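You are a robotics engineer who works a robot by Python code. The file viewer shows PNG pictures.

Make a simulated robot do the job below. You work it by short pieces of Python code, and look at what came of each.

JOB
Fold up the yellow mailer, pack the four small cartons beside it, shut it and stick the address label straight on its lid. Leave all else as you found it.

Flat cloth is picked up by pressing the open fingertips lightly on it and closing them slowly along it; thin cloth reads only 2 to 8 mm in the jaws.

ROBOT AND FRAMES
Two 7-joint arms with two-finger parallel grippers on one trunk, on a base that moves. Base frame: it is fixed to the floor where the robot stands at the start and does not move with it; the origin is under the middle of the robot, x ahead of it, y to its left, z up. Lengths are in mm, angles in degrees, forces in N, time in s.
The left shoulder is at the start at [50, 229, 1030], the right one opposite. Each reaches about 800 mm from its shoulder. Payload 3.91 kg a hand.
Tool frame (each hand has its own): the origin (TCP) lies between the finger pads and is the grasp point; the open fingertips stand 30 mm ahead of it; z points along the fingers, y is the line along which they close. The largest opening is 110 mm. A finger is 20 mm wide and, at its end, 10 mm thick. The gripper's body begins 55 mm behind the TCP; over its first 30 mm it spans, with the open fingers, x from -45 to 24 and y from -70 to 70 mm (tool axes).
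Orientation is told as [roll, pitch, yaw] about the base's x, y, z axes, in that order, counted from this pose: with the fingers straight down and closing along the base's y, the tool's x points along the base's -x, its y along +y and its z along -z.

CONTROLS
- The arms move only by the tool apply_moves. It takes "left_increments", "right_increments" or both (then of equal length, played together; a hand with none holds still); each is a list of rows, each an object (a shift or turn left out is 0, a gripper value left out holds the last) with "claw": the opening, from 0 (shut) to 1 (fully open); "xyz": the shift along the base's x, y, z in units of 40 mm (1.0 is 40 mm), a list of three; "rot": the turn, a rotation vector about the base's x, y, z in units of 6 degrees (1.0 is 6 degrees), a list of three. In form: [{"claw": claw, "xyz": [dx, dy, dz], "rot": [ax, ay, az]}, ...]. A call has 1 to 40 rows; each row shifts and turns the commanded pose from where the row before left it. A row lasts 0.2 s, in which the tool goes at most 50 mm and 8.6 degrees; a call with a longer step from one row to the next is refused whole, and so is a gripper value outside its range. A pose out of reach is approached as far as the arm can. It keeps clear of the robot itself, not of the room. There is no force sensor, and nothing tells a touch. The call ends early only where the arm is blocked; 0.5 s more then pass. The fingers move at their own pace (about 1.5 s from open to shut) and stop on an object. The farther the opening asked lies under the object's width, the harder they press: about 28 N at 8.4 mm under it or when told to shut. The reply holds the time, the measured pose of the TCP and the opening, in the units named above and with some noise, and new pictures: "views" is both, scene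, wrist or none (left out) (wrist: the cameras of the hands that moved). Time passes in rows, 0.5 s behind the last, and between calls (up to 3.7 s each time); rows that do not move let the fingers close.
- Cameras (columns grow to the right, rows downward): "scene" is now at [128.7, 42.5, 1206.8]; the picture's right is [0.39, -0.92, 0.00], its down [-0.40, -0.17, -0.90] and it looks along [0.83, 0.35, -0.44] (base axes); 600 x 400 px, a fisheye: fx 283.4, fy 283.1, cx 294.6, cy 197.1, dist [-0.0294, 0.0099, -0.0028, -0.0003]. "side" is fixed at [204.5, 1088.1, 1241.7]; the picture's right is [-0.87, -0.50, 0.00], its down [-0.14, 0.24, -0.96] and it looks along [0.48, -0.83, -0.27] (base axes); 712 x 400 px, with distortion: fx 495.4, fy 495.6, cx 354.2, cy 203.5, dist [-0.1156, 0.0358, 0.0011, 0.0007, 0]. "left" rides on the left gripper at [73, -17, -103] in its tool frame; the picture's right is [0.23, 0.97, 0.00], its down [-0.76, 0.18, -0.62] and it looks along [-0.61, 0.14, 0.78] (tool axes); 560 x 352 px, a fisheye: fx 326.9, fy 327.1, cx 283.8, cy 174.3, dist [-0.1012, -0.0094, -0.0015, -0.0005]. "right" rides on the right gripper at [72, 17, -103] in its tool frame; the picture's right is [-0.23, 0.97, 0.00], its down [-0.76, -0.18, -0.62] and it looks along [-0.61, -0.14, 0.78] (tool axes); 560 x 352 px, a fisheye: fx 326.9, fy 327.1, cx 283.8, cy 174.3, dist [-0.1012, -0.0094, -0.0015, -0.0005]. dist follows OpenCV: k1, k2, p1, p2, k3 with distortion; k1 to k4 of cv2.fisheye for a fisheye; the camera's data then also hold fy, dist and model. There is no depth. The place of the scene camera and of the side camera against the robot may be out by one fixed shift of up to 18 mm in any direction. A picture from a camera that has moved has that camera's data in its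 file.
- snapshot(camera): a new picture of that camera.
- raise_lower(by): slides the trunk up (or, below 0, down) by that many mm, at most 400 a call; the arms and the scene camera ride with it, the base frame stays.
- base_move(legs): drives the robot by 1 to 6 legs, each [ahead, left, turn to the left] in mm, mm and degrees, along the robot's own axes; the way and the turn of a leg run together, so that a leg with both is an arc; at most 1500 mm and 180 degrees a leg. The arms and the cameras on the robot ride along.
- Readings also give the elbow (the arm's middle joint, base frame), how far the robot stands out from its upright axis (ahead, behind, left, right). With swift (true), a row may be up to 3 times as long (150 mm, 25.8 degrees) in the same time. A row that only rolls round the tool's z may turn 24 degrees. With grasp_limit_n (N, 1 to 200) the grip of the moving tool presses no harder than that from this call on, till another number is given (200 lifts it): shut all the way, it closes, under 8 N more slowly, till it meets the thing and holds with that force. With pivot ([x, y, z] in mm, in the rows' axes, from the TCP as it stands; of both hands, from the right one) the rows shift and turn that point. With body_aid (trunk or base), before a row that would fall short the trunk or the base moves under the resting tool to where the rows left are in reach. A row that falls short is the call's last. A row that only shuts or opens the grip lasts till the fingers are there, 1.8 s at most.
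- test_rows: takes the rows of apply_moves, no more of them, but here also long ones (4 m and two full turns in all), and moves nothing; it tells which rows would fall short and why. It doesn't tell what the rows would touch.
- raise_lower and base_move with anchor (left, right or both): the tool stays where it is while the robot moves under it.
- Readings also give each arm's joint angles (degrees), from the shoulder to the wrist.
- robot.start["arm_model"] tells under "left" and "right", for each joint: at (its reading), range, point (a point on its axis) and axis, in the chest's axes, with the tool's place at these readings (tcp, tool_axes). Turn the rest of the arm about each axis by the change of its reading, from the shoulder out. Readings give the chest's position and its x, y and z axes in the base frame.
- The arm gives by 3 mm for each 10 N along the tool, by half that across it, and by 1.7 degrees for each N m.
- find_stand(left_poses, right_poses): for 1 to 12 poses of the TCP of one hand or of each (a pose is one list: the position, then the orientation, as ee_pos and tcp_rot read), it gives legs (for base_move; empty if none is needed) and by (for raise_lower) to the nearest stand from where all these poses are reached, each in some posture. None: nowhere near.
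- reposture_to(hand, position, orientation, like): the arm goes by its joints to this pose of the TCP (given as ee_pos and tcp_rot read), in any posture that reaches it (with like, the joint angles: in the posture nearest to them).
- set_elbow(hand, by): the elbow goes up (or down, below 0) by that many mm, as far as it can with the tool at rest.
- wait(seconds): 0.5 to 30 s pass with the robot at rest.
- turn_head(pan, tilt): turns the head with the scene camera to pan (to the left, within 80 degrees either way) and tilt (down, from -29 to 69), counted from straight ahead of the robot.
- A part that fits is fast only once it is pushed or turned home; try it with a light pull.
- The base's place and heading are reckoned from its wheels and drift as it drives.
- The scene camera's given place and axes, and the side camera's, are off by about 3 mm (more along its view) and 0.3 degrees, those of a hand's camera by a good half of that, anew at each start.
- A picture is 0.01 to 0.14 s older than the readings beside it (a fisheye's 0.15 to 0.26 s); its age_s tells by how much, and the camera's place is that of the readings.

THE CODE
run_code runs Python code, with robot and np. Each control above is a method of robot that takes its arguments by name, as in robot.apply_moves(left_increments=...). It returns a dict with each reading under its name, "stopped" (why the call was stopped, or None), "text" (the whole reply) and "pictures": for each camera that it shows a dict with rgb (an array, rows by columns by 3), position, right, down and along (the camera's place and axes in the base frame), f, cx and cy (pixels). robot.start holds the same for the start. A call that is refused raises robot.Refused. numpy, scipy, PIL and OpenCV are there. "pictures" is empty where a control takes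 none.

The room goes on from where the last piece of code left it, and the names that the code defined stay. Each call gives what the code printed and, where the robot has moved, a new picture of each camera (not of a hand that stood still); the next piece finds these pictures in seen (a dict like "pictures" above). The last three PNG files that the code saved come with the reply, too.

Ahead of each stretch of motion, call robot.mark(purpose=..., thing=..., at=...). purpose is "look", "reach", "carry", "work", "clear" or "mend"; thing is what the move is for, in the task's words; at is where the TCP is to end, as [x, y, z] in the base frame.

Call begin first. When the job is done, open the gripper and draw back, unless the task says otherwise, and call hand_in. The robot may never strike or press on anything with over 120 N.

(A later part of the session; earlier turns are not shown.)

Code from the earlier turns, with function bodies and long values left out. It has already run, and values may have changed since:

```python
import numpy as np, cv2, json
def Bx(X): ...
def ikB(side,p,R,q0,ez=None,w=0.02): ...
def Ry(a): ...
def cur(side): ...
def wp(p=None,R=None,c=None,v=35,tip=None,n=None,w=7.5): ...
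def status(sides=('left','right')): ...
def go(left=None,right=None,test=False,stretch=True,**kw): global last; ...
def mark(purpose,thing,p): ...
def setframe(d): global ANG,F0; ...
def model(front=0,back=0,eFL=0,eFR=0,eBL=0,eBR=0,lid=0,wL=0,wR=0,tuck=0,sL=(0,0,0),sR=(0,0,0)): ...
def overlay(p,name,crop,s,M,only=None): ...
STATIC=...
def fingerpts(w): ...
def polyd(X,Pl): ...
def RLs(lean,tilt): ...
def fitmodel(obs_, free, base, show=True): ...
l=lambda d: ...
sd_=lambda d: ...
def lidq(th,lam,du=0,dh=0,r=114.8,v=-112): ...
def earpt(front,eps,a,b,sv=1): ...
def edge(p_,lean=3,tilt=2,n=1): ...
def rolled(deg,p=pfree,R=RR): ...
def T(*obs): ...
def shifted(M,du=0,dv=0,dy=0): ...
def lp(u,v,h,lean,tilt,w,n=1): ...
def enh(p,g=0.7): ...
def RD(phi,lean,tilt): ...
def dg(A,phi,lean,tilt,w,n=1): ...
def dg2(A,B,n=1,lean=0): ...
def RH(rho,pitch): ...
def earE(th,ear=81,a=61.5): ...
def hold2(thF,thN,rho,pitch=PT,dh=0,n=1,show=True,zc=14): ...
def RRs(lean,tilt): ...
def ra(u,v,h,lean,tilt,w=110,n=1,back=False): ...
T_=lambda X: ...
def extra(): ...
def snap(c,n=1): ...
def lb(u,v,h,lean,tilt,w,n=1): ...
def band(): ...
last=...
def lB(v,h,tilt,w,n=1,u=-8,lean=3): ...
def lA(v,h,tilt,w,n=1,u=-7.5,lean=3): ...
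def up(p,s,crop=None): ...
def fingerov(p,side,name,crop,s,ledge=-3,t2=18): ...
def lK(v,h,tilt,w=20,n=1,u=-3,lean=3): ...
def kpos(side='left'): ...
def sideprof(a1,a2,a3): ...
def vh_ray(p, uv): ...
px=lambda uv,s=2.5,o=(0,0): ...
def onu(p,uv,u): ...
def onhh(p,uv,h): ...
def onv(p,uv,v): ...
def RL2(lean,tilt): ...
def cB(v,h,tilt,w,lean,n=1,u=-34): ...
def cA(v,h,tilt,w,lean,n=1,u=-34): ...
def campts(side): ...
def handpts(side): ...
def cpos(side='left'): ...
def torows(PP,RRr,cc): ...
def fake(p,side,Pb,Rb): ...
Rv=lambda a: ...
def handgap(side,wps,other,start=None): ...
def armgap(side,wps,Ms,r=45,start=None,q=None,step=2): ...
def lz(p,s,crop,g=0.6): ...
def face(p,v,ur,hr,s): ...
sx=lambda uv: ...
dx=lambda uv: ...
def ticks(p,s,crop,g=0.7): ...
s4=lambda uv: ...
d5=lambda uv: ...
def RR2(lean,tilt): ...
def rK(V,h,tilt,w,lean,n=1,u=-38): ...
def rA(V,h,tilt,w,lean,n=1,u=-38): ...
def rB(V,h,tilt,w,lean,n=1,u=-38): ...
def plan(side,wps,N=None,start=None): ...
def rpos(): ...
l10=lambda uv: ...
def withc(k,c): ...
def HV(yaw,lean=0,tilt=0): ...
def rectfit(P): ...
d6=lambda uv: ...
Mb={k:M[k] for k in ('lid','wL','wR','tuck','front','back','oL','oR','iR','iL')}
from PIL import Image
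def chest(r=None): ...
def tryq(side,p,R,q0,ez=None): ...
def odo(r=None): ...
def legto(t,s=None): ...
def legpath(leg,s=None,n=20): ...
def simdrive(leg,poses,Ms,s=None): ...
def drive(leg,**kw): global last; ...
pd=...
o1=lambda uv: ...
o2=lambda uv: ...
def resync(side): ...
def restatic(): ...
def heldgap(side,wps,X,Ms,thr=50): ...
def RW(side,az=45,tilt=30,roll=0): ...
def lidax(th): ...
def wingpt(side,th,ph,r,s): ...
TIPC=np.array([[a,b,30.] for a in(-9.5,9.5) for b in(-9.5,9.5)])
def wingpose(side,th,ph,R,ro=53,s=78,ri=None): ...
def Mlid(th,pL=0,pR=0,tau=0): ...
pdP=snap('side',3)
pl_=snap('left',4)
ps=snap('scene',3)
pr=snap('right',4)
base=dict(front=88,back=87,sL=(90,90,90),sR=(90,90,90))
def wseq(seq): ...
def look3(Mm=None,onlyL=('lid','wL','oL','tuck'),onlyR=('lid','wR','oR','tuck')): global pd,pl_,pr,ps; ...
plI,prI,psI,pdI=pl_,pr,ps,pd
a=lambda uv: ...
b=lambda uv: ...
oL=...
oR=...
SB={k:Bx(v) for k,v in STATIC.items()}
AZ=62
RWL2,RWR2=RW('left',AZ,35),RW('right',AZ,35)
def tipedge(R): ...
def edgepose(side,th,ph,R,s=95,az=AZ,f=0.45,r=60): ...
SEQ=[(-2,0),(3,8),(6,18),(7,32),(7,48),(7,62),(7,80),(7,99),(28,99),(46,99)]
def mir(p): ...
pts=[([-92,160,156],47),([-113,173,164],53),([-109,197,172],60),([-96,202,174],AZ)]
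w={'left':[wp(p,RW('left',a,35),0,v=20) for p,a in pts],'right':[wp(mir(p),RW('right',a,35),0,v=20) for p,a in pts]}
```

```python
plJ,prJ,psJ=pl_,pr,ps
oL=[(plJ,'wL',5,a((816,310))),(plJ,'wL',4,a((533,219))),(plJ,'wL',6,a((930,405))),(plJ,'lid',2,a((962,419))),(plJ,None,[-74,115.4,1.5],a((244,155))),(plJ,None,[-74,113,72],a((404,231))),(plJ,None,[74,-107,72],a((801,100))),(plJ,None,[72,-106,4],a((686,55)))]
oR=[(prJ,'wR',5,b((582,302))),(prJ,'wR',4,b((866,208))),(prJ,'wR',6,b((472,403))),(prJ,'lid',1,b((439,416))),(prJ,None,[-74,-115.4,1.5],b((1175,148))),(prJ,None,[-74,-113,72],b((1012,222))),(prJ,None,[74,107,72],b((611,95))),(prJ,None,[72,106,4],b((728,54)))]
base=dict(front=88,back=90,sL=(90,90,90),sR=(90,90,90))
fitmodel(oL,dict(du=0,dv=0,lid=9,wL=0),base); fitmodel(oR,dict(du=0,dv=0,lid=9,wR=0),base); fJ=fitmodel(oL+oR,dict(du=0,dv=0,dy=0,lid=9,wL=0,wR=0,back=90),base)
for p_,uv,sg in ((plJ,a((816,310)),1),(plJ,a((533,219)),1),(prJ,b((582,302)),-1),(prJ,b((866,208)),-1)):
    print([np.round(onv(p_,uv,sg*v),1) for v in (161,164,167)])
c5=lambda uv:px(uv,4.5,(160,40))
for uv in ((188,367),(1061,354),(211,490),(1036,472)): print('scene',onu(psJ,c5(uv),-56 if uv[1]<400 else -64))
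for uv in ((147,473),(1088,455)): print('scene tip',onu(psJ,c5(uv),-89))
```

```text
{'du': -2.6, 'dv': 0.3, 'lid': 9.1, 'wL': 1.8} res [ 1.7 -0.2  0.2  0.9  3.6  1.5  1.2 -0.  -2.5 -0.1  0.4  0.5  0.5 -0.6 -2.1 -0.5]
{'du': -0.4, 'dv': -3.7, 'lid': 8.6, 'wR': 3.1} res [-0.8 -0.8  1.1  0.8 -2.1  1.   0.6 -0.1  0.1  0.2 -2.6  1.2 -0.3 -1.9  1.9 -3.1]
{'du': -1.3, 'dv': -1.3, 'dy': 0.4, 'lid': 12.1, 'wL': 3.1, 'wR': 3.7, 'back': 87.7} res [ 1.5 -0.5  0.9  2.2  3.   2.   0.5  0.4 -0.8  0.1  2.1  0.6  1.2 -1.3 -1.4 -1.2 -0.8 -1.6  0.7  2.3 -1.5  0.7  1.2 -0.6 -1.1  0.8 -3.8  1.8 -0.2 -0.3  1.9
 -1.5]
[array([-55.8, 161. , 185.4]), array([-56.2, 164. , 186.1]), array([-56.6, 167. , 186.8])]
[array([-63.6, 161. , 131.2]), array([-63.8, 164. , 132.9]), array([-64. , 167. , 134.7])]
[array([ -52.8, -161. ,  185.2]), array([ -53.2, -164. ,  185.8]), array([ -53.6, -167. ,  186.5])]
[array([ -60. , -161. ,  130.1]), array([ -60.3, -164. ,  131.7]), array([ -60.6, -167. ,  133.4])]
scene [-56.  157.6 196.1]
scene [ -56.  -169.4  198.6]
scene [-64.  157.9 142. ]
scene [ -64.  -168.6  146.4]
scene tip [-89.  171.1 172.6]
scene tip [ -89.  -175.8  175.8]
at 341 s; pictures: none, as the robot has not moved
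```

```python
setframe([-1,-2.8,0.4]); SB={k:Bx(v) for k,v in STATIC.items()}
HINGE=np.array([-74.5,0,70.])
def Mlid(th,pL=0,pR=0,tau=0):
    m=model(front=88,back=89.3,lid=th+0.7,wL=pL,wR=pR,tuck=tau); o=dict(Mb)
    for k in ('lid','wL','wR','tuck','back'): o[k]=m[k]
    return o
w={}
for side,R,sg,du in (('left',RWL2,1,-0.3),('right',RWR2,-1,0.8)):
    e0=edgepose(side,9,2,R,f=0.52,r=59.5)+[du,0,0]
    w[side]=[wp(e0+[-3,4*sg,0],R,0,n=2),wp(e0+[2,-1*sg,0],R,0,n=1.2),wp(e0+[9,-3.3*sg,-1],R,0,n=1.2),wp(edgepose(side,9,25,R,f=0.52,r=59)+[du,0,0],R,0,n=1.4),wp(edgepose(side,9,36,R,f=0.52,r=59)+[du,0,0],R,0,n=1.3)]
    print(side,np.round(cur(side)[0],1),[np.round(k['p'],1) for k in w[side]])
mark('work','mailer lid wings',w['right'][-1]['p'])
go(**w)
look3(Mlid(9,36,36))
```

```text
left [-93.6 205.5 174. ] [array([-76.7, 193.8, 173.1]), array([-71.7, 188.8, 173.1]), array([-64.7, 186.5, 172.1]), array([-51. , 184.4, 169.6]), array([-41.2, 178.9, 168. ])]
right [ -96.4 -198.5  174. ] [array([ -75.6, -193.8,  173.1]), array([ -70.6, -188.8,  173.1]), array([ -63.6, -186.5,  172.1]), array([ -49.9, -184.4,  169.6]), array([ -40.1, -178.9,  168. ])]
t 342.8 8 rows
left tcp [-41.2 181.2 168.2] err [0.1 2.4 0.2] rot err [1.  0.1 0.2] w 0.0 q [  73.   64.  -75.  107.  104.  -41. -118.] elb [-345.  512.  274.]
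right tcp [ -38.  -180.3  167.4] err [ 2.1 -1.4 -0.6] rot err [0.  0.1 0.1] w 0.0 q [  97.   62. -106.  101.  -50.   34.   41.] elb [-360. -480.  329.]
at 343 s; pictures: scene, right, left, side, a.png, b.png, c.png
```

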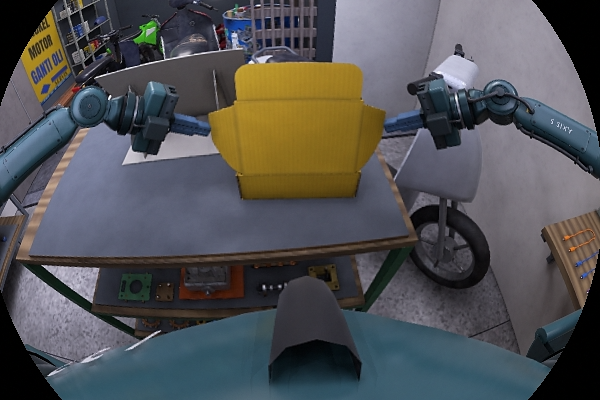

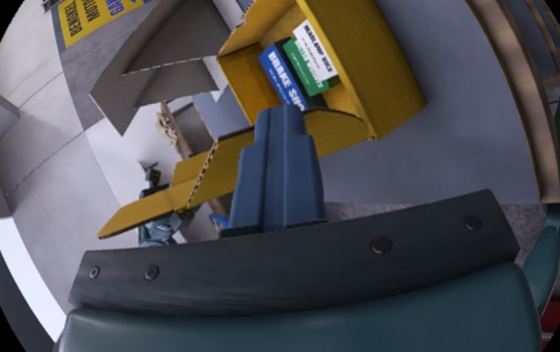

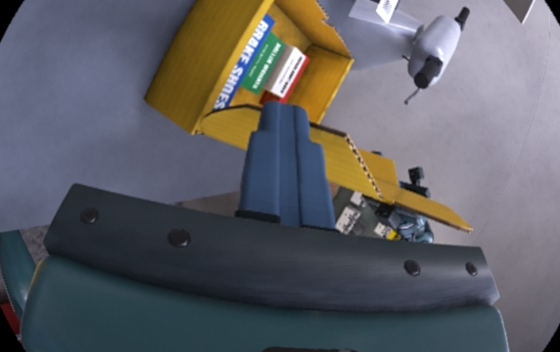

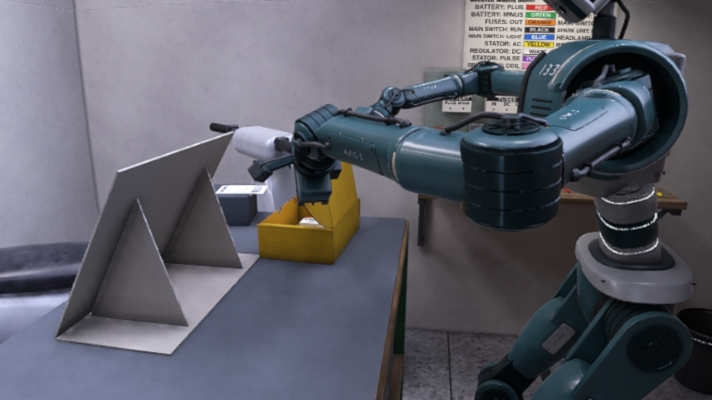

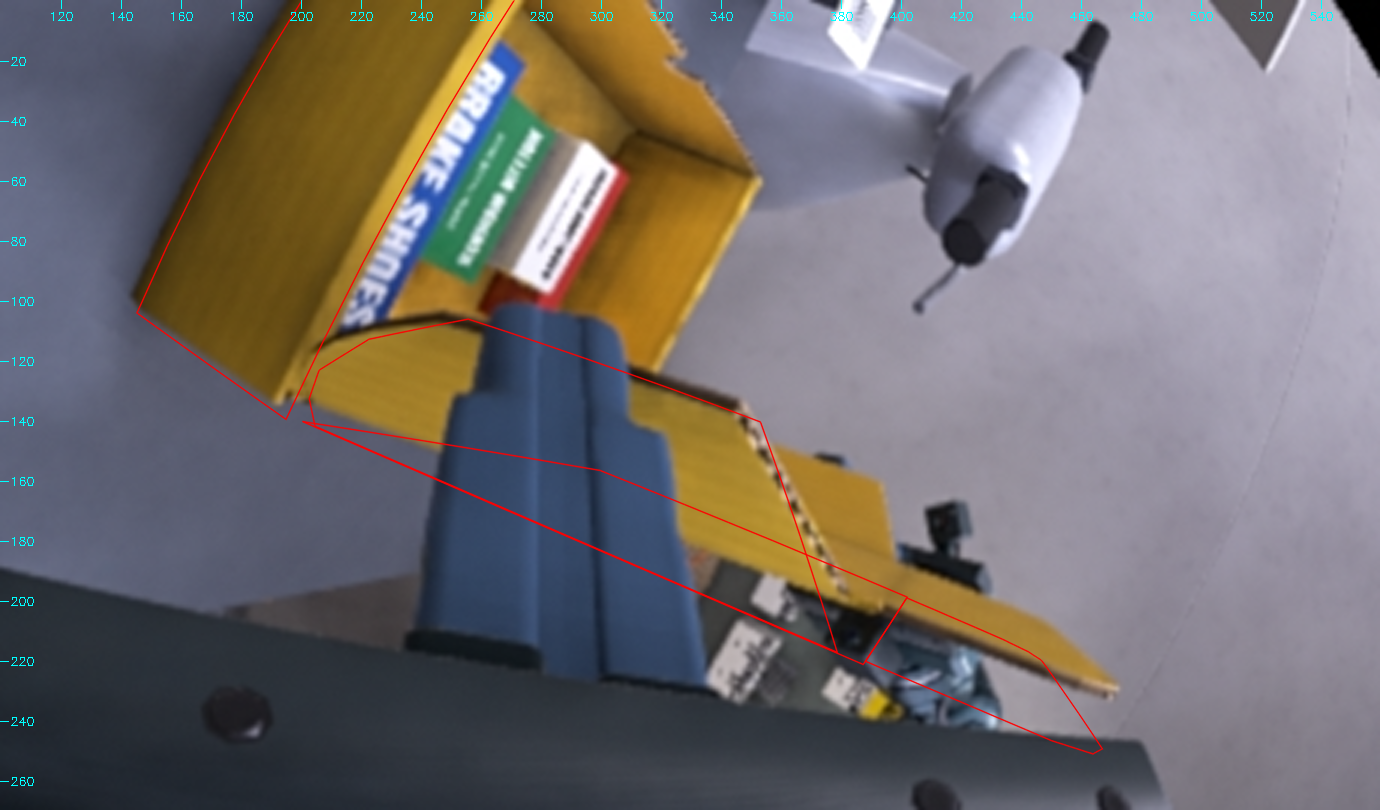

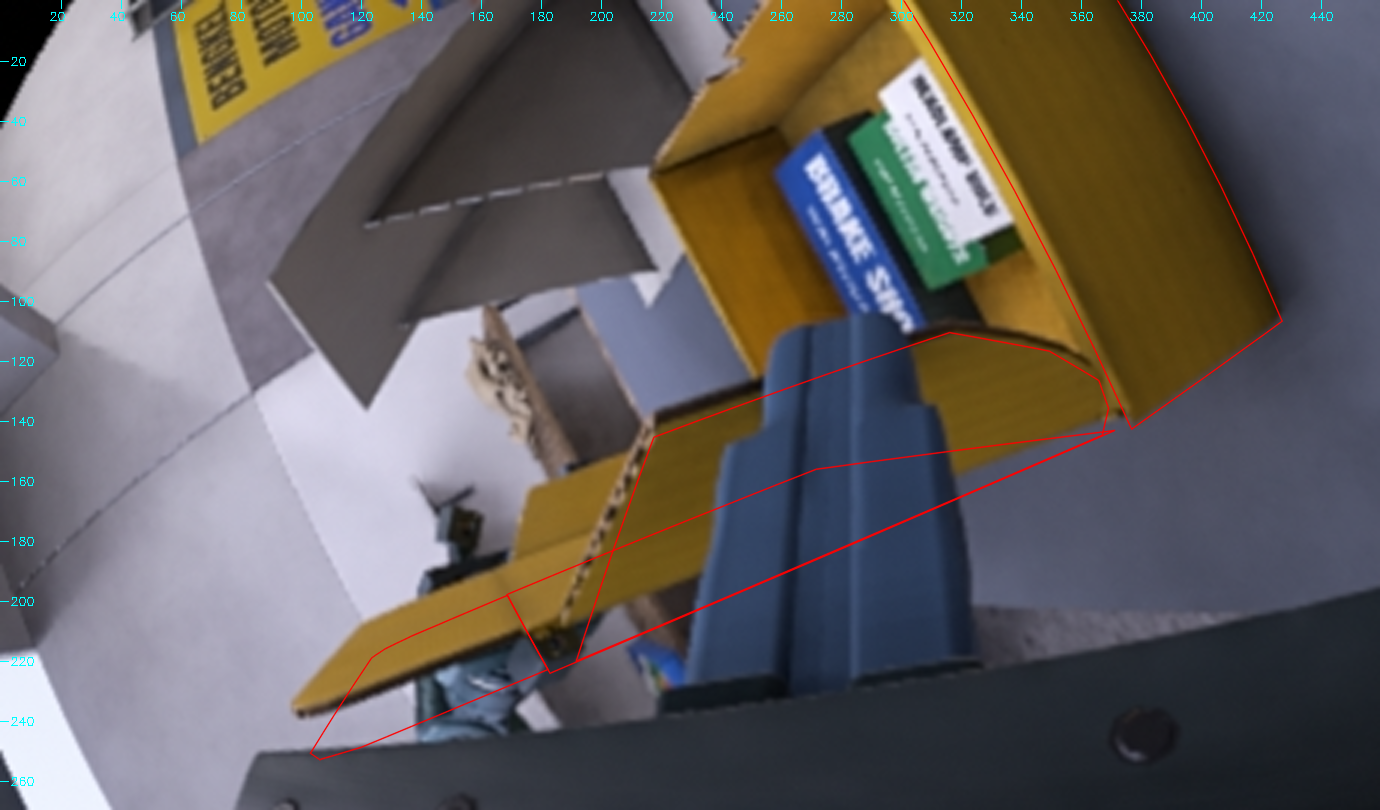

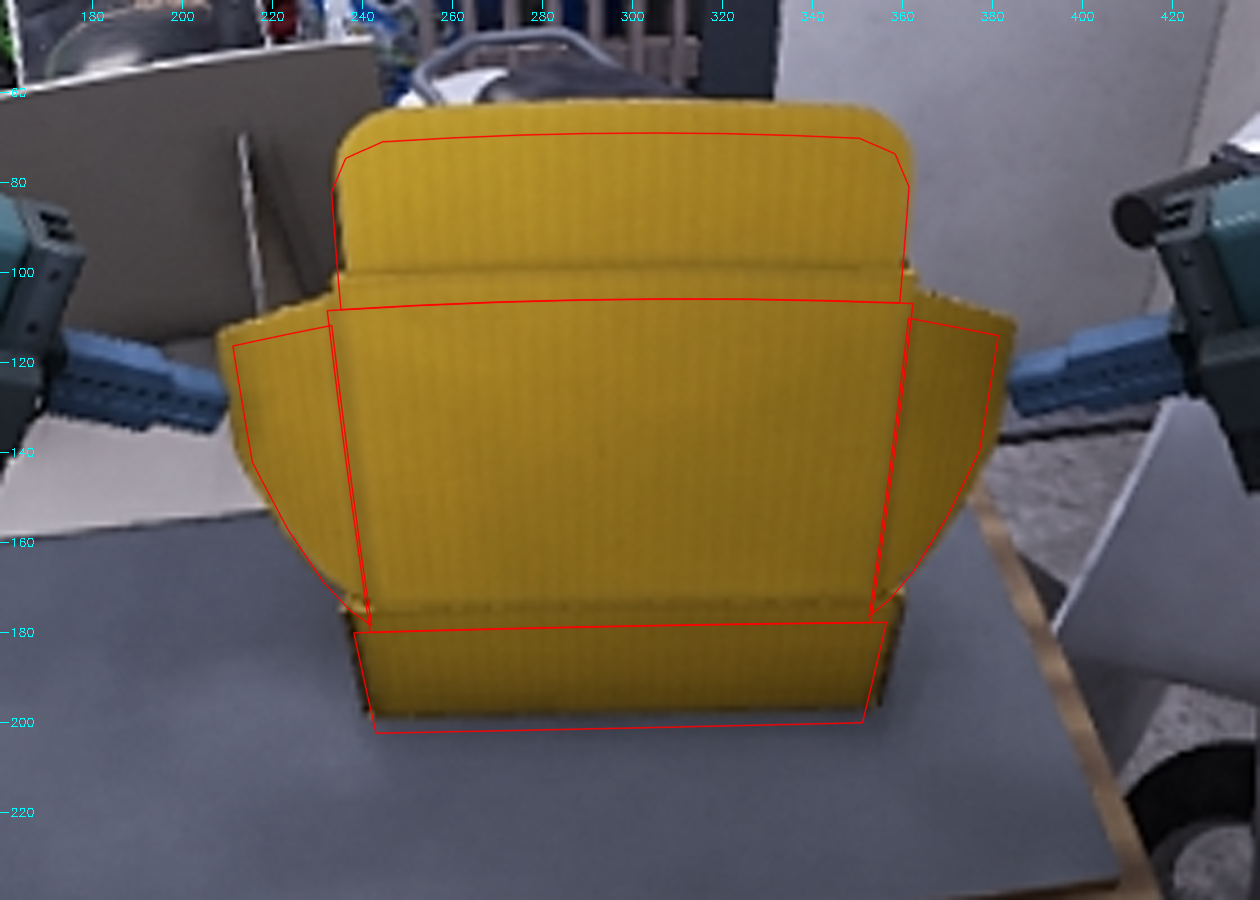

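```python
def eseq(seq):
    return {s:[wp(edgepose(s,th,ph,R,f=0.52,r=59)+[du,0,0],R,0,n=n) for th,ph,n in seq] for s,R,du in (('left',RWL2,-0.3),('right',RWR2,-0.5))}
w=eseq([(9,50,1.5),(9,62,1.2),(9,80,1.8),(9,101,2.3)])
mark('work','mailer lid wings',w['right'][-1]['p'])
go(**w)
look3(Mlid(10,99,99))
```

```text
t 344.7 7 rows
left tcp [-18.9 128.8 166.9] err [-1.1  1.9  1.2] rot err [0.7 0.2 0.1] w 0.0 q [  74.   54.  -77.  103.   97.  -40. -110.] elb [-298.  478.  268.]
right tcp [ -16.2 -128.   166.3] err [ 1.8 -1.1  0.6] rot err [0.1 0.2 0.1] w 0.0 q [  98.   52. -108.   98.  -52.   28.   47.] elb [-318. -449.  339.]
at 345 s; pictures: scene, right, left, side, a.png, b.png, c.png
```

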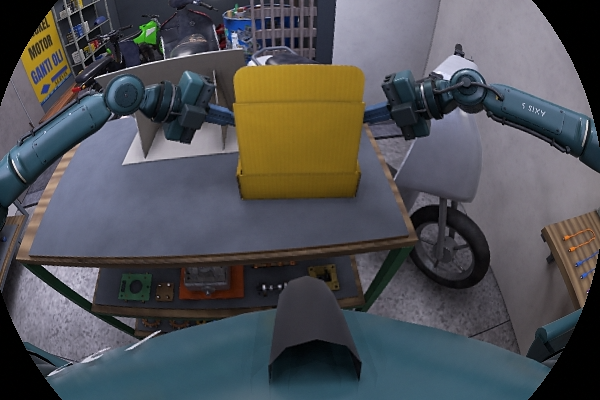

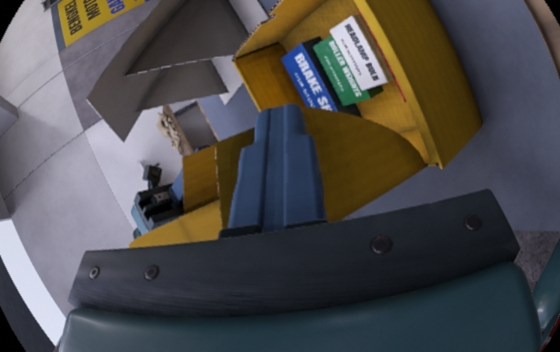

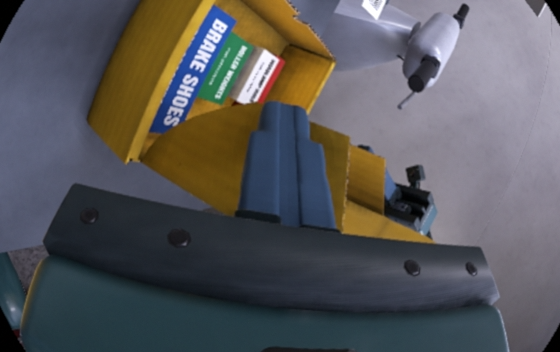

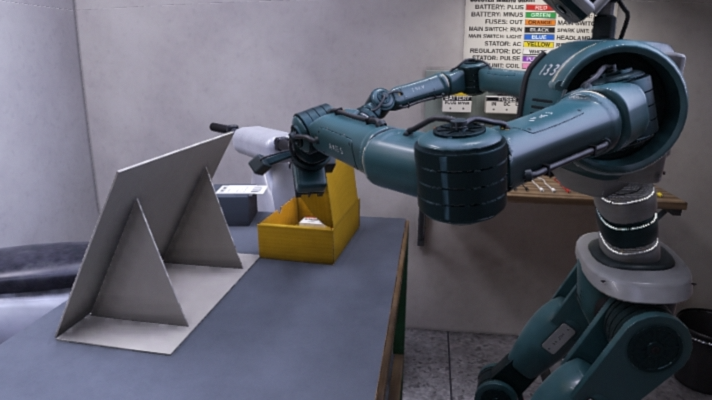

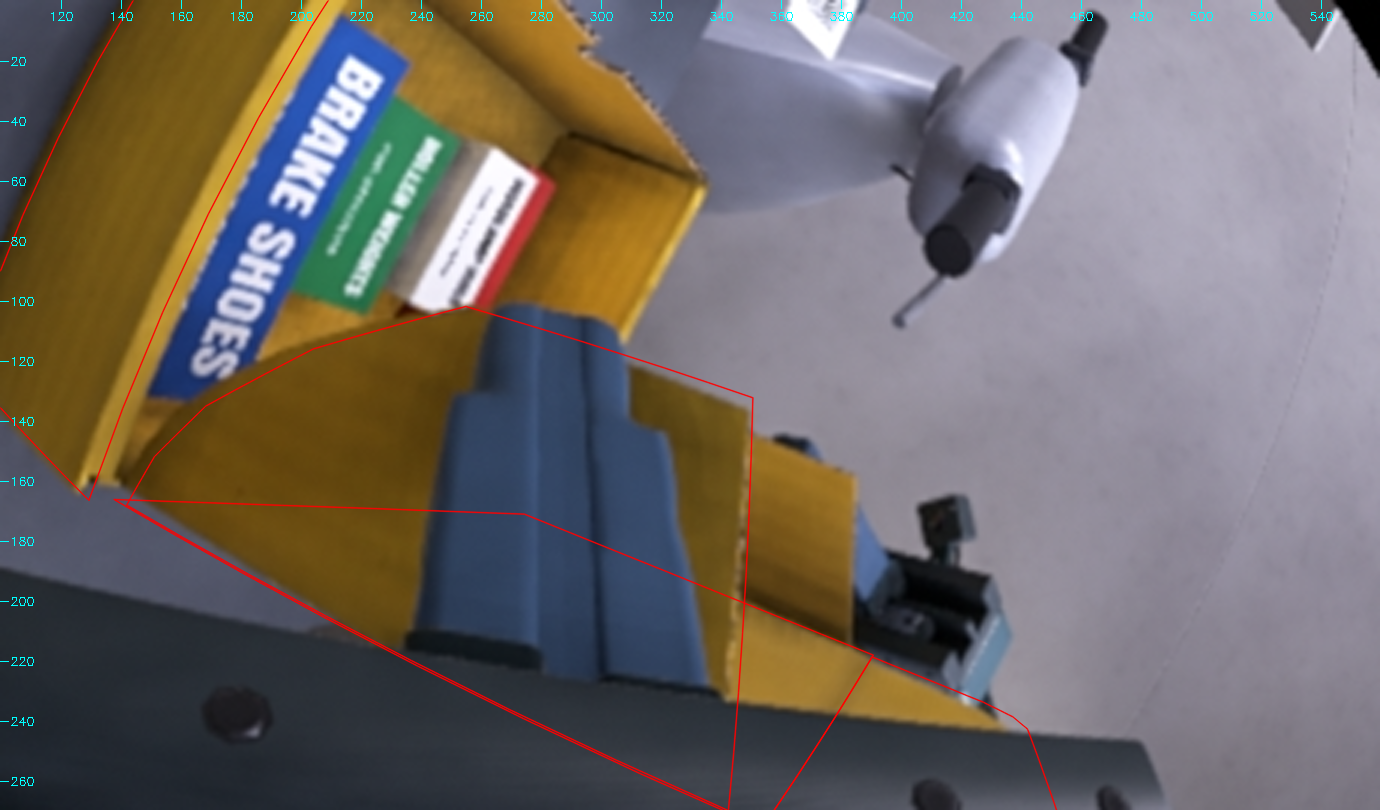

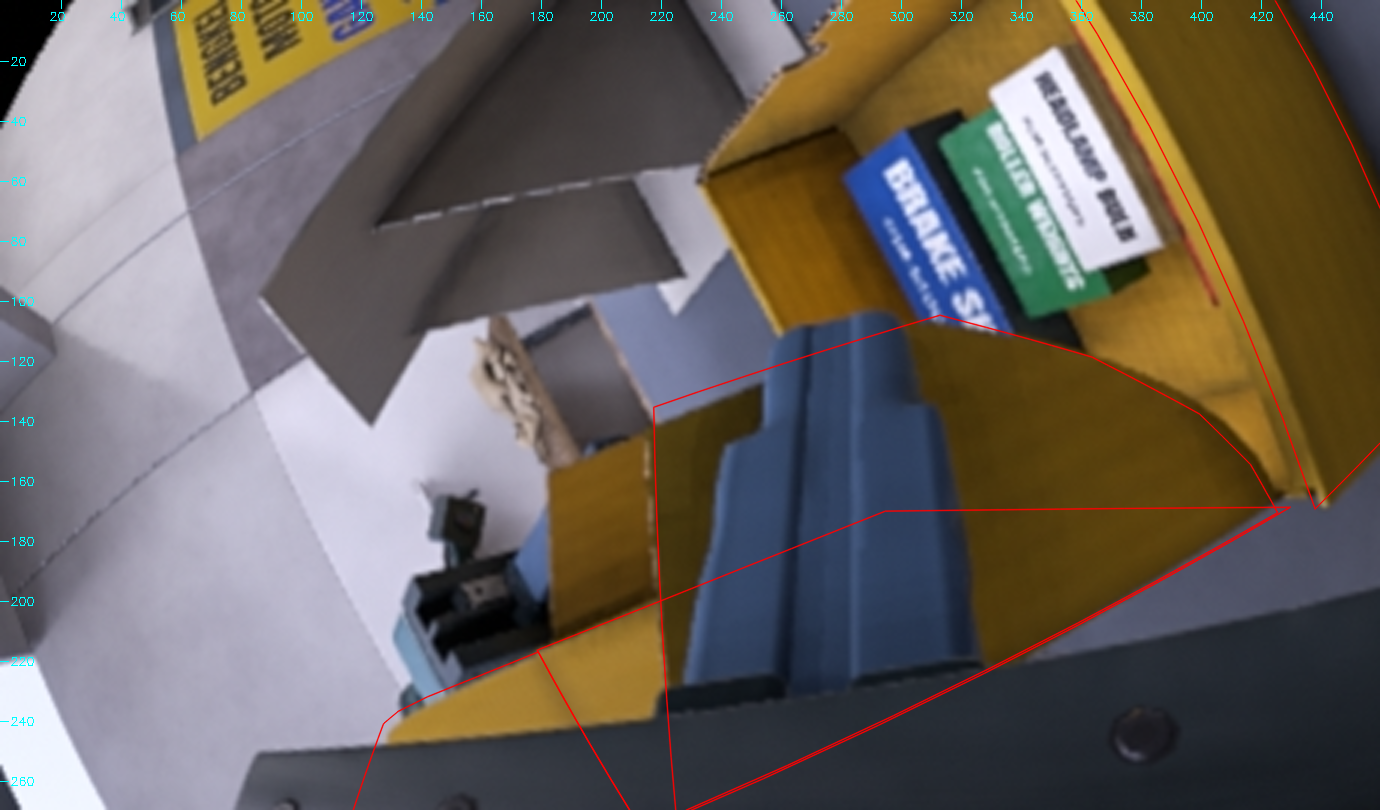

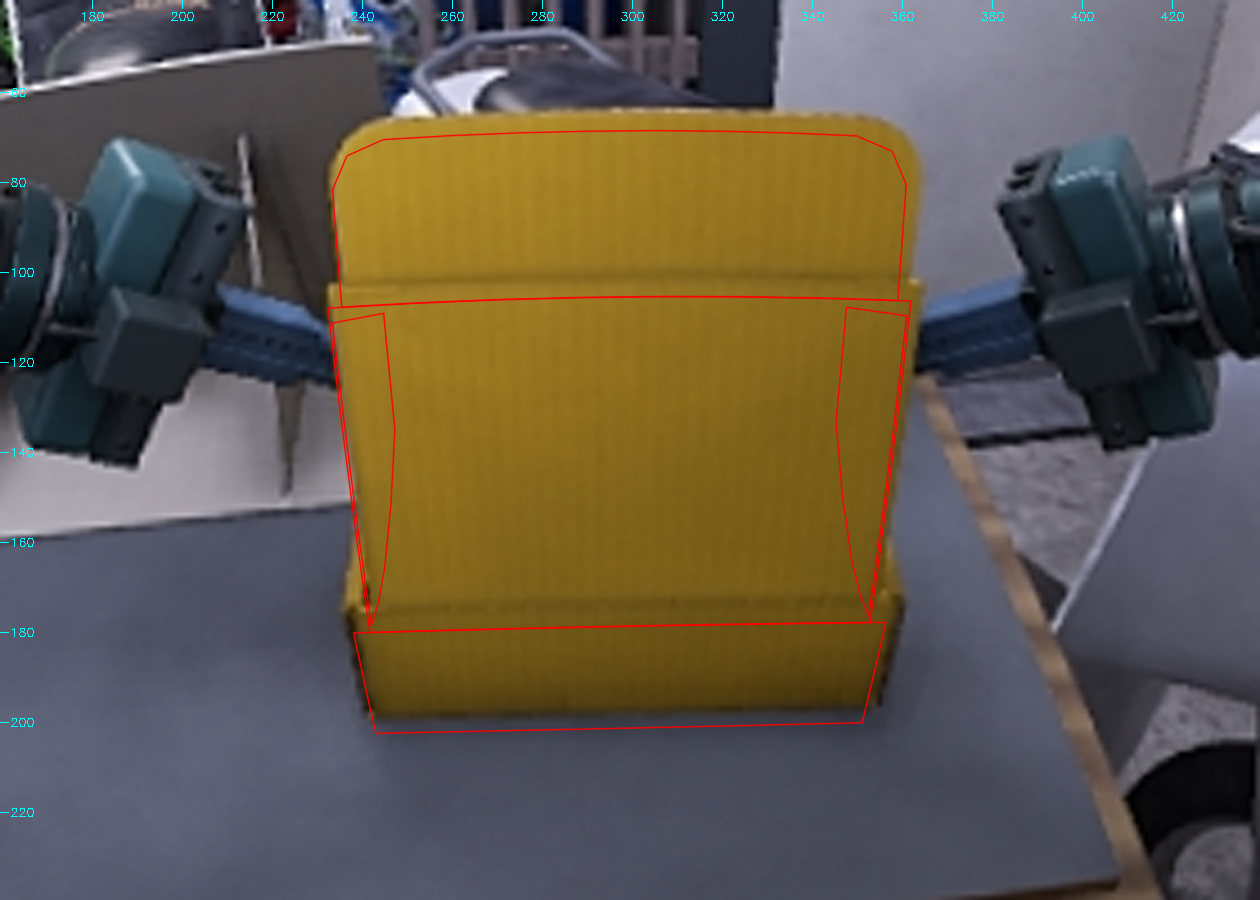

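```python
HG=np.array([-72.5,0,70.])
w={}
for s,R in (('left',RWL2),('right',RWR2)):
    Co,Ci=tipedge(R); X=cur(s)[0]+Ci
    w[s]=[wp(HG+Ry(d)@(X-HG)-Ci+[du,0,0],R,0,n=n) for d,du,n in ((10,0,2),(22,-2,2),(32,-12,2),(38,-25,2.5))]
    print(s,[np.round(k['p'],1) for k in w[s]])
mark('work','mailer lid',w['right'][-1]['p'])
go(**w)
setframe([-25,0,0]); SB={k:Bx(v) for k,v in STATIC.items()}
look3(Mlid(46,99,99))
```

```text
left [array([ -3.7, 127. , 153.9]), array([  8.1, 127. , 136.7]), array([  6.8, 127. , 120.5]), array([ -2.5, 127. , 110.2])]
right [array([  -3.9, -127. ,  153.9]), array([   8. , -127. ,  136.8]), array([   6.6, -127. ,  120.6]), array([  -2.6, -127. ,  110.3])]
t 347.0 9 rows
left tcp [ -2.4 128.5 113.4] err [0.1 1.5 3.2] rot err [0.4 0.2 0.1] w 0.0 q [  69.   51.  -78.   96.   98.  -36. -118.] elb [-294.  470.  245.]
right tcp [  -1.4 -126.6  110.3] err [1.3 0.3 0. ] rot err [0.3 0.2 0.3] w 0.0 q [  88.   49. -105.   91.  -50.   27.   39.] elb [-305. -442.  303.]
at 347 s; pictures: scene, right, left, side, a.png, b.png, c.png
```

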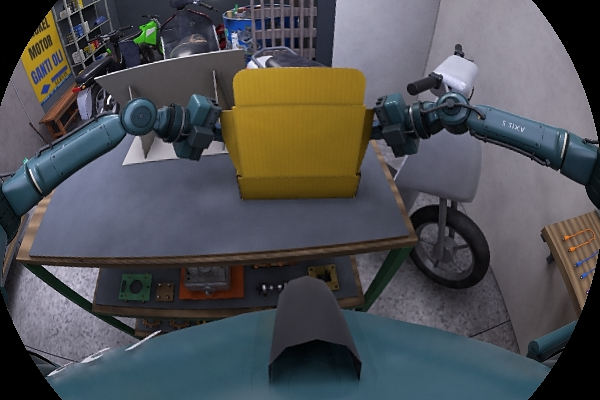

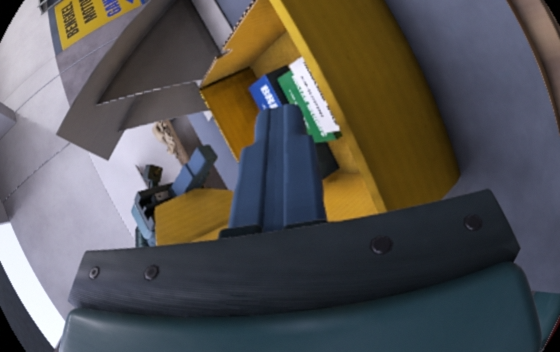

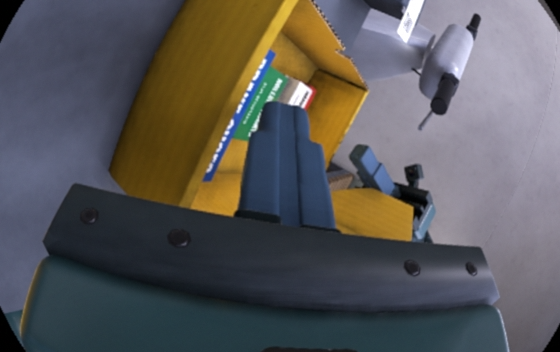

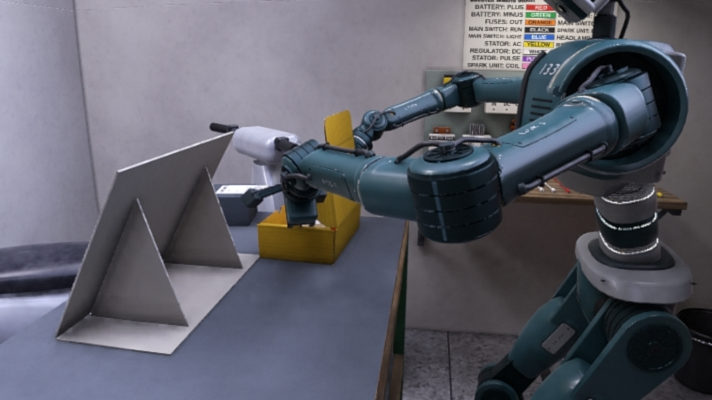

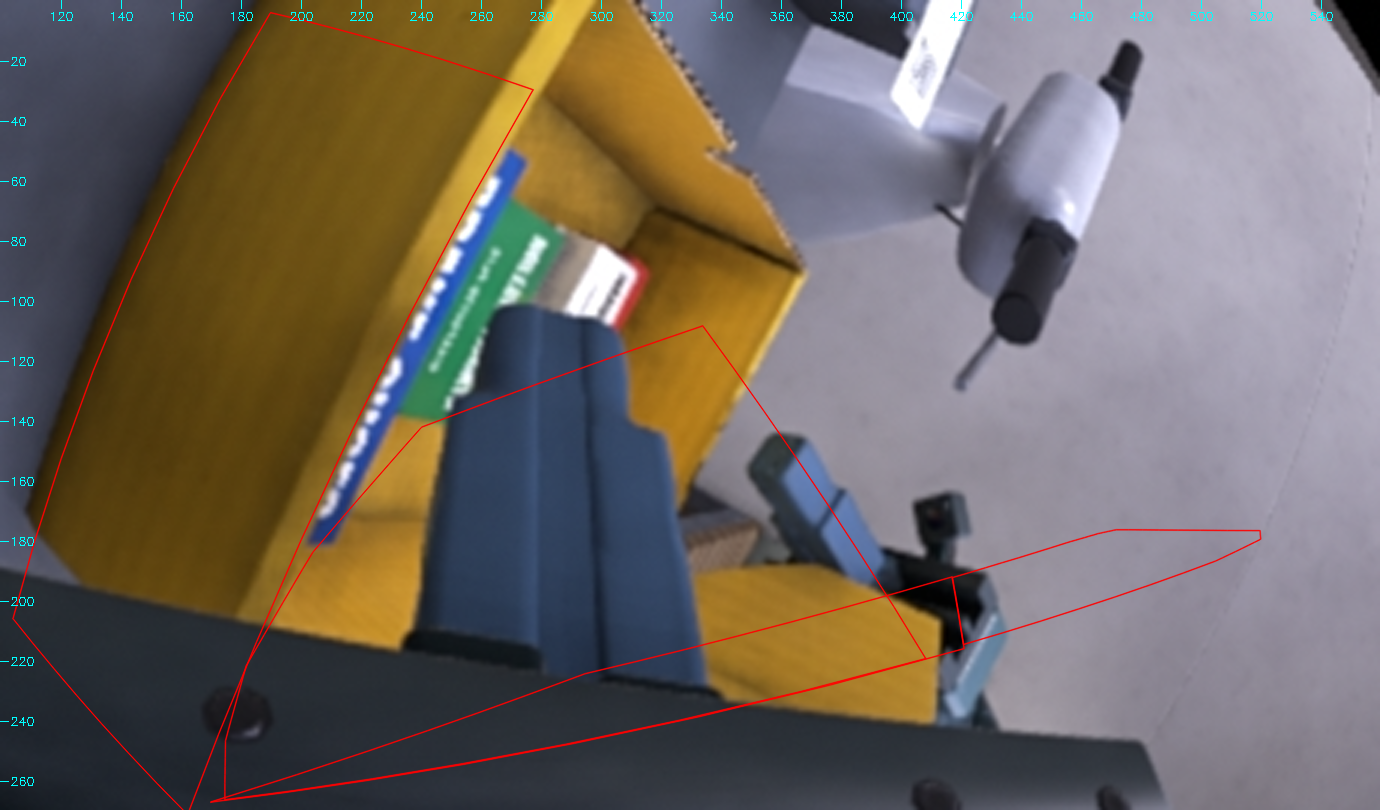

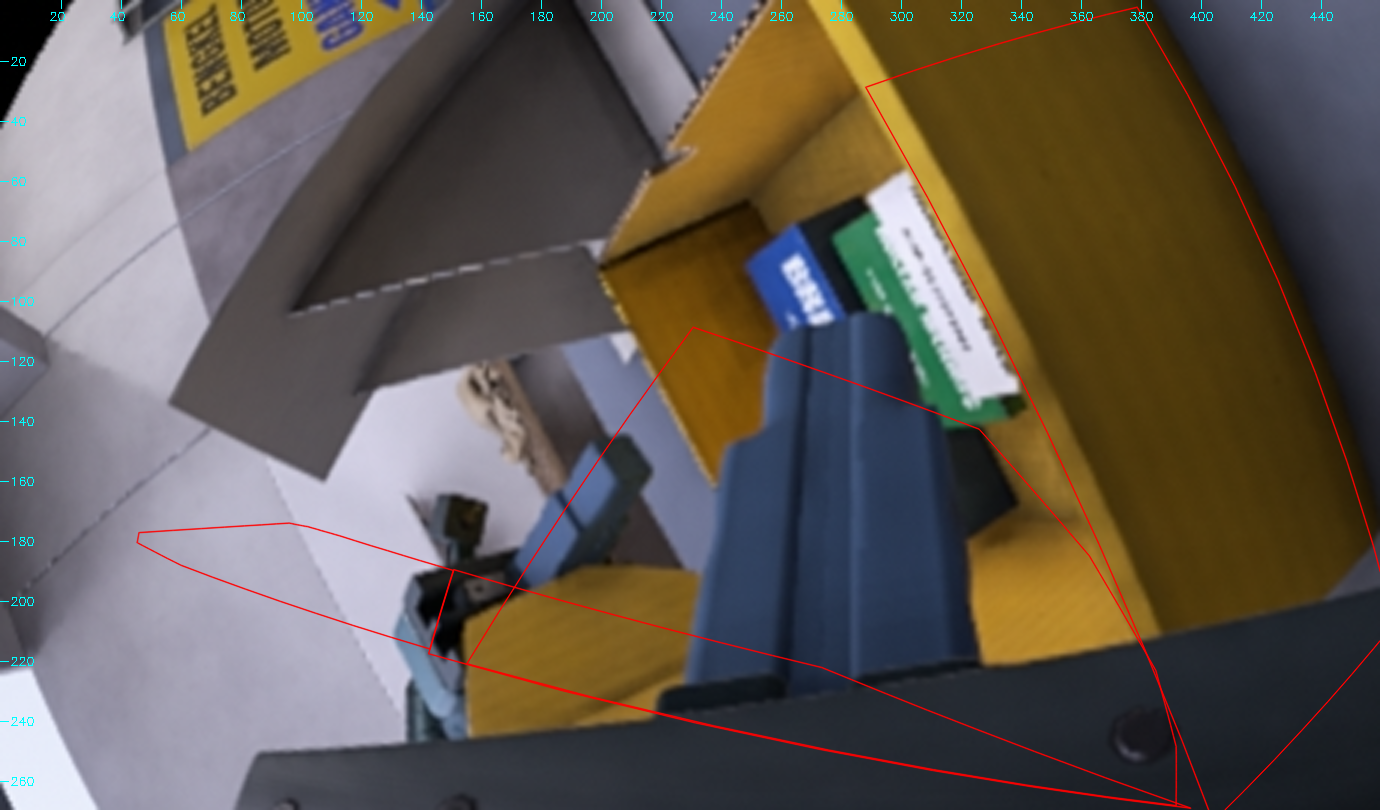

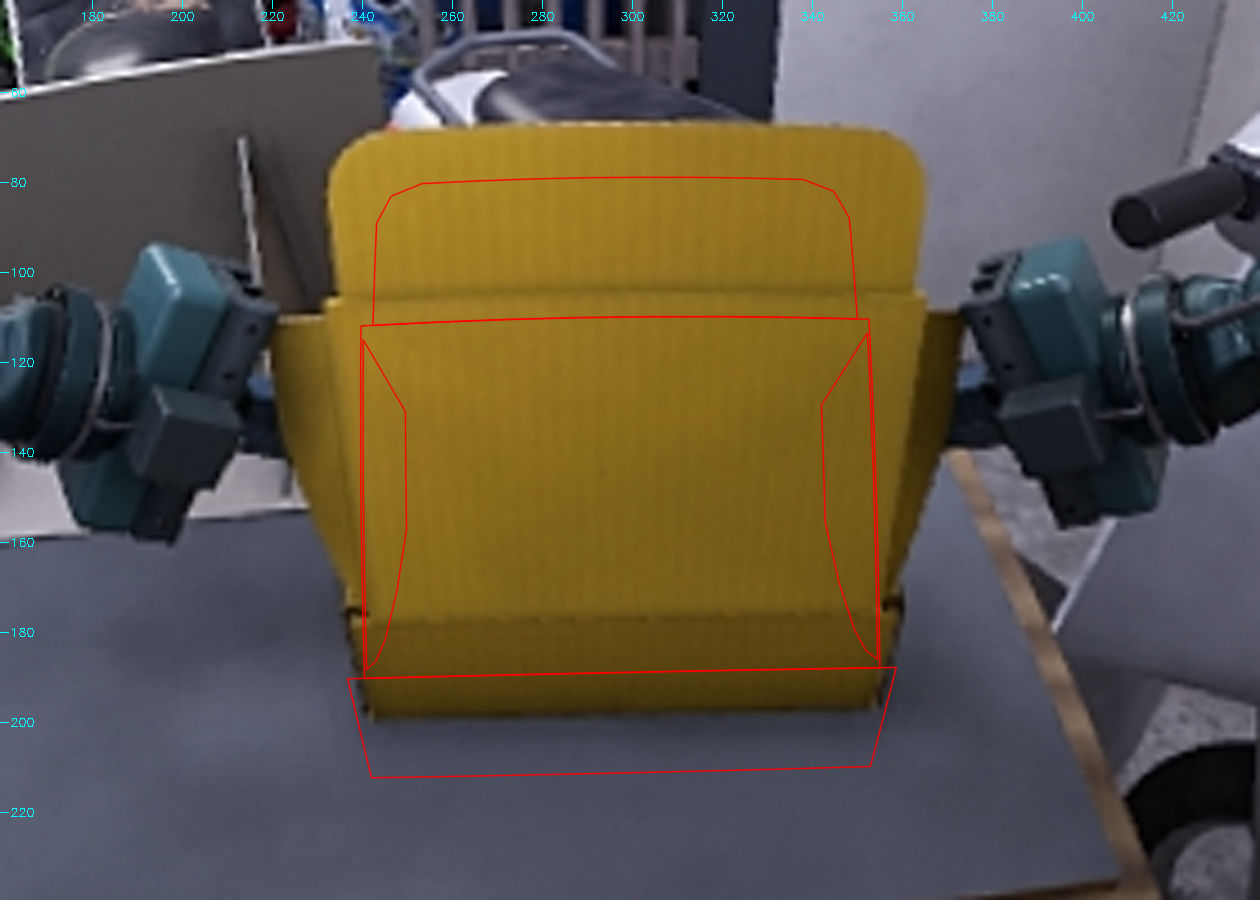

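```python
setframe([25,0,0]); SB={k:Bx(v) for k,v in STATIC.items()}
plK,prK,psK=pl_,pr,ps
oo=[(plK,'wR',5,a((942,622))),(plK,'wR',4,a((815,566))),(prK,'wL',5,b((463,620))),(prK,'wL',4,b((590,567))),(plK,None,[-74,115.4,1.5],a((25,512))),(plK,None,[74,-107,72],a((802,272))),(plK,None,[72,-106,4],a((652,208))),(prK,None,[74,107,72],b((603,267))),(prK,None,[72,106,4],b((750,202))),(plK,None,[75,11,70],a((733,146))),(prK,None,[75,-11,70],b((668,148)))]
for lid in (2,5,8): fitmodel(oo,dict(du=0,dv=0,dy=0,wL=55,wR=55),dict(base,back=89.3,lid=lid+0.7))
for th in (4,7): overlay(psK,'a.png' if th==4 else 'b.png',np.array([180,50,420,220]),5,Mlid(th,58,58),only=('back','lid','wL','wR','tuck'))
status()
```

```text
{'du': 1.6, 'dv': 2.8, 'dy': -0.4, 'wL': 57.0, 'wR': 102.4} res [ 7.2  6.7  5.9 -0.1 -3.8  4.6 -8.2  0.3 -0.3  1.   2.5  1.1  0.7 -0.9 -3.5 -0.2 -0.8 -1.8  1.6  3.2 -2.5  2.7]
{'du': 1.5, 'dv': 2.8, 'dy': -0.4, 'wL': 49.3, 'wR': 59.9} res [ 4.1  1.8  6.5  0.2 -2.5  2.  -6.4  0.1 -0.3  1.1  2.4  1.1  0.7 -0.9 -3.4 -0.1 -0.7 -1.7  1.6  3.3 -2.4  2.7]
{'du': 1.4, 'dv': 2.7, 'dy': -0.4, 'wL': 41.8, 'wR': 50.2} res [ 2.2  0.1  4.4  1.1 -1.1  0.2 -4.5  0.7 -0.4  1.2  2.4  1.2  0.6 -0.8 -3.4 -0.1 -0.7 -1.7  1.5  3.4 -2.3  2.8]
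left tcp [ -2.4 128.5 113.4] err [0.1 1.5 3.2] rot err [0.4 0.2 0.1] w 0.0 q [  69.   51.  -78.   96.   98.  -36. -118.] elb [-294.  470.  245.]
right tcp [  -1.4 -126.6  110.3] err [1.3 0.3 0. ] rot err [0.3 0.2 0.3] w 0.0 q [  88.   49. -105.   91.  -50.   27.   39.] elb [-305. -442.  303.]
at 347 s; pictures: a.png, b.png
```

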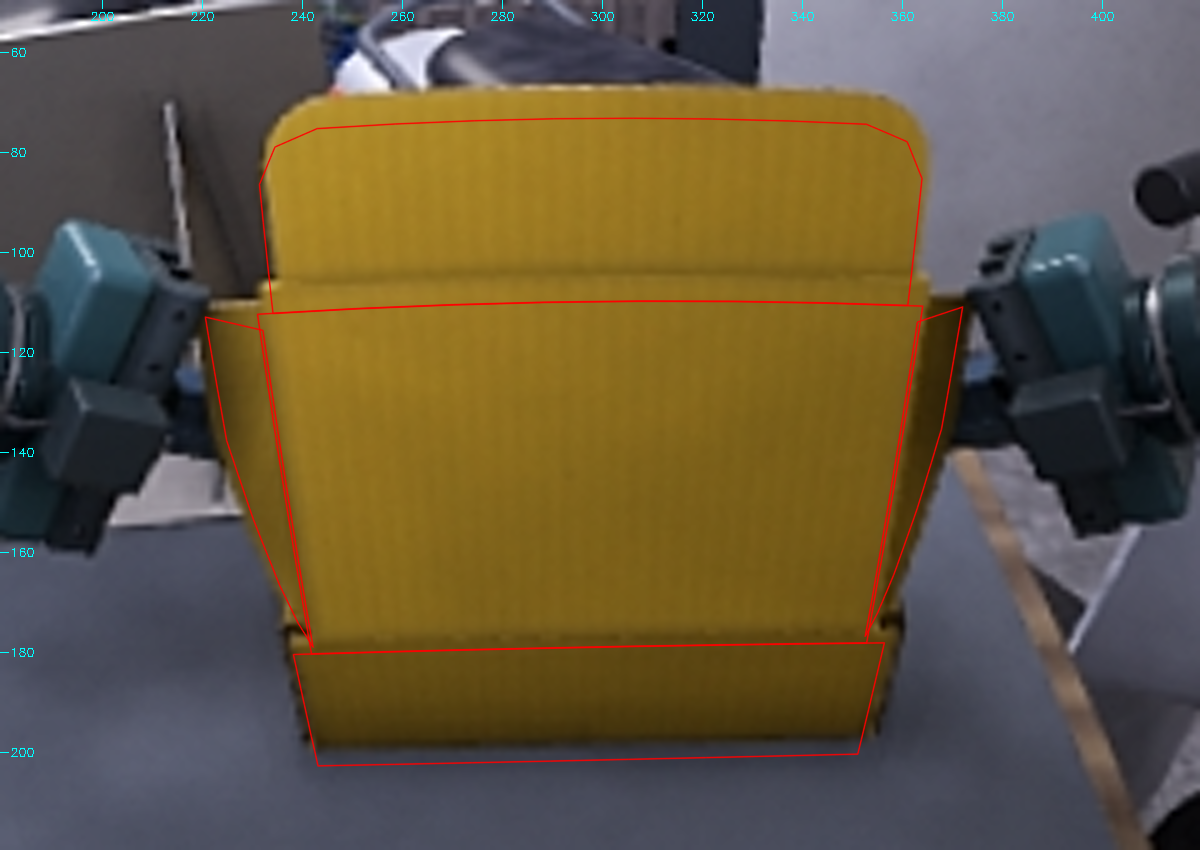

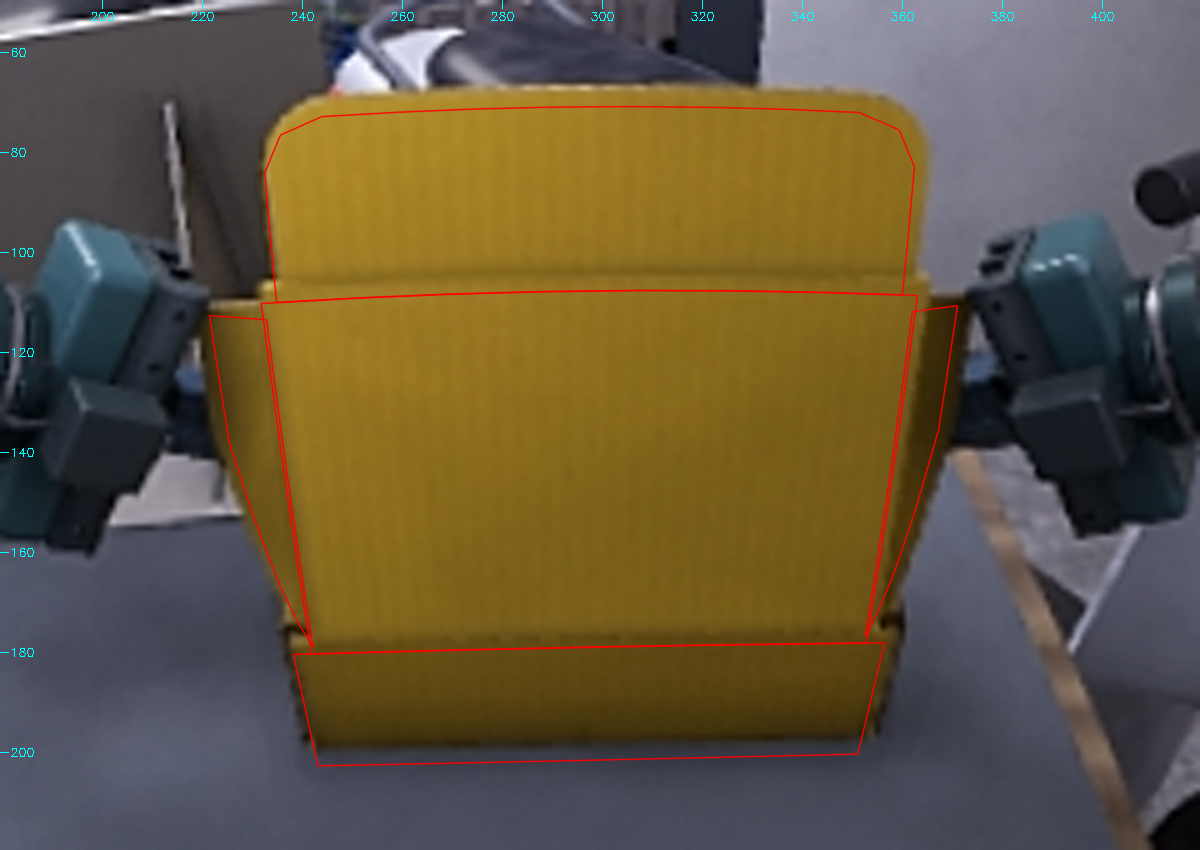

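```python
setframe([1,1.5,0]); SB={k:Bx(v) for k,v in STATIC.items()}
HINGE=np.array([-74.0,0,70.])
def fingcorners(sgn,w): return np.array([[x,sgn*y,z] for x in(-9.5,9.5) for y,z in((w/2+.5,30),(w/2+9.5,30),(w/2+14,2),(w/2,-50),(w/2+14,-50))])
def straddle(R0_,ph=100,r=42,s=104):
    # hand pose in the lid's frame (lid upright): front finger on the wing, rear finger on the lid's back
    X,nin,er=wingpt('left',0,ph,r,s); sA=1 if R0_[0,1]>0 else -1
    for w in np.arange(20,108,0.25):
        CA=fingcorners(sA,w)@R0_.T; i=int(np.argmax(CA@nin)); p=X-CA[i]
        CB=p+fingcorners(-sA,w)@R0_.T; j=int(np.argmax(CB[:,0]))
        if CB[j,0]<=HINGE[0]-1.4: return p,w,CB[j],CA[i]
    return None
def lidrot(th,p,R): return HINGE+Ry(th)@(p-HINGE),Ry(th)@R
q0=np.array(last['left_joint angles'],float)
for a_,t_,ro in ((55,20,60),(55,20,-60),(45,25,60),(45,25,-60),(45,25,75),(45,25,-75),(50,30,70),(50,30,-70)):
    R0_=RW('left',a_,t_,ro)
    if R0_[2,0]<0: continue
    o=straddle(R0_); print('a,t,roll',a_,t_,ro,'w',o[1],'B',np.round(o[2]-HINGE,1)); q=q0
    for th in (8,30,50):
        p,R=lidrot(th,o[0],R0_); q,e=ikB('left',p,R,q); Mm=Mlid(th,100,100); X=p+handpts('left')@R.T; Fg=p+fingerpts(o[1])@R.T
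        print('  ',th,np.round(p),'e',round(e,1),np.round(q),{k:round(float(polyd(X,Mm[k]).min())) for k in ('lid','tuck','wL','oL')},'fing wall',round(float(polyd(Fg,Mm['oL']).min())),{k:round(float(polyd(X,SB[k]).min())) for k in ('signboard','gusR')})
```

```text
a,t,roll 55 20 60 w 87.5 B [ -1.5  42.6 161. ]
   8 [-50.  93. 211.] e 0.0 [  74.   56.  -76.  115.   80.  -29. -140.] {'lid': 43, 'tuck': 34, 'wL': 46, 'oL': 123} fing wall 90 {'signboard': 138, 'gusR': 164}
   30 [  1.  93. 192.] e 0.0 [  74.   45.  -71.   93.  104.  -47. -150.] {'lid': 43, 'tuck': 34, 'wL': 46, 'oL': 111} fing wall 61 {'signboard': 47, 'gusR': 100}
   50 [ 38.  93. 159.] e 0.0 [  75.   33.  -70.   69.  115.  -64. -153.] {'lid': 43, 'tuck': 34, 'wL': 46, 'oL': 93} fing wall 28 {'signboard': 0, 'gusR': 25}
Traceback (most recent call last):
  File "code234", line 17, in <module>
    o=straddle(R0_); print('a,t,roll',a_,t_,ro,'w',o[1],'B',np.round(o[2]-HINGE,1)); q=q0
                                                   ~^^^
TypeError: 'NoneType' object is not subscriptable
at 347 s; pictures: none, as the robot has not moved
```

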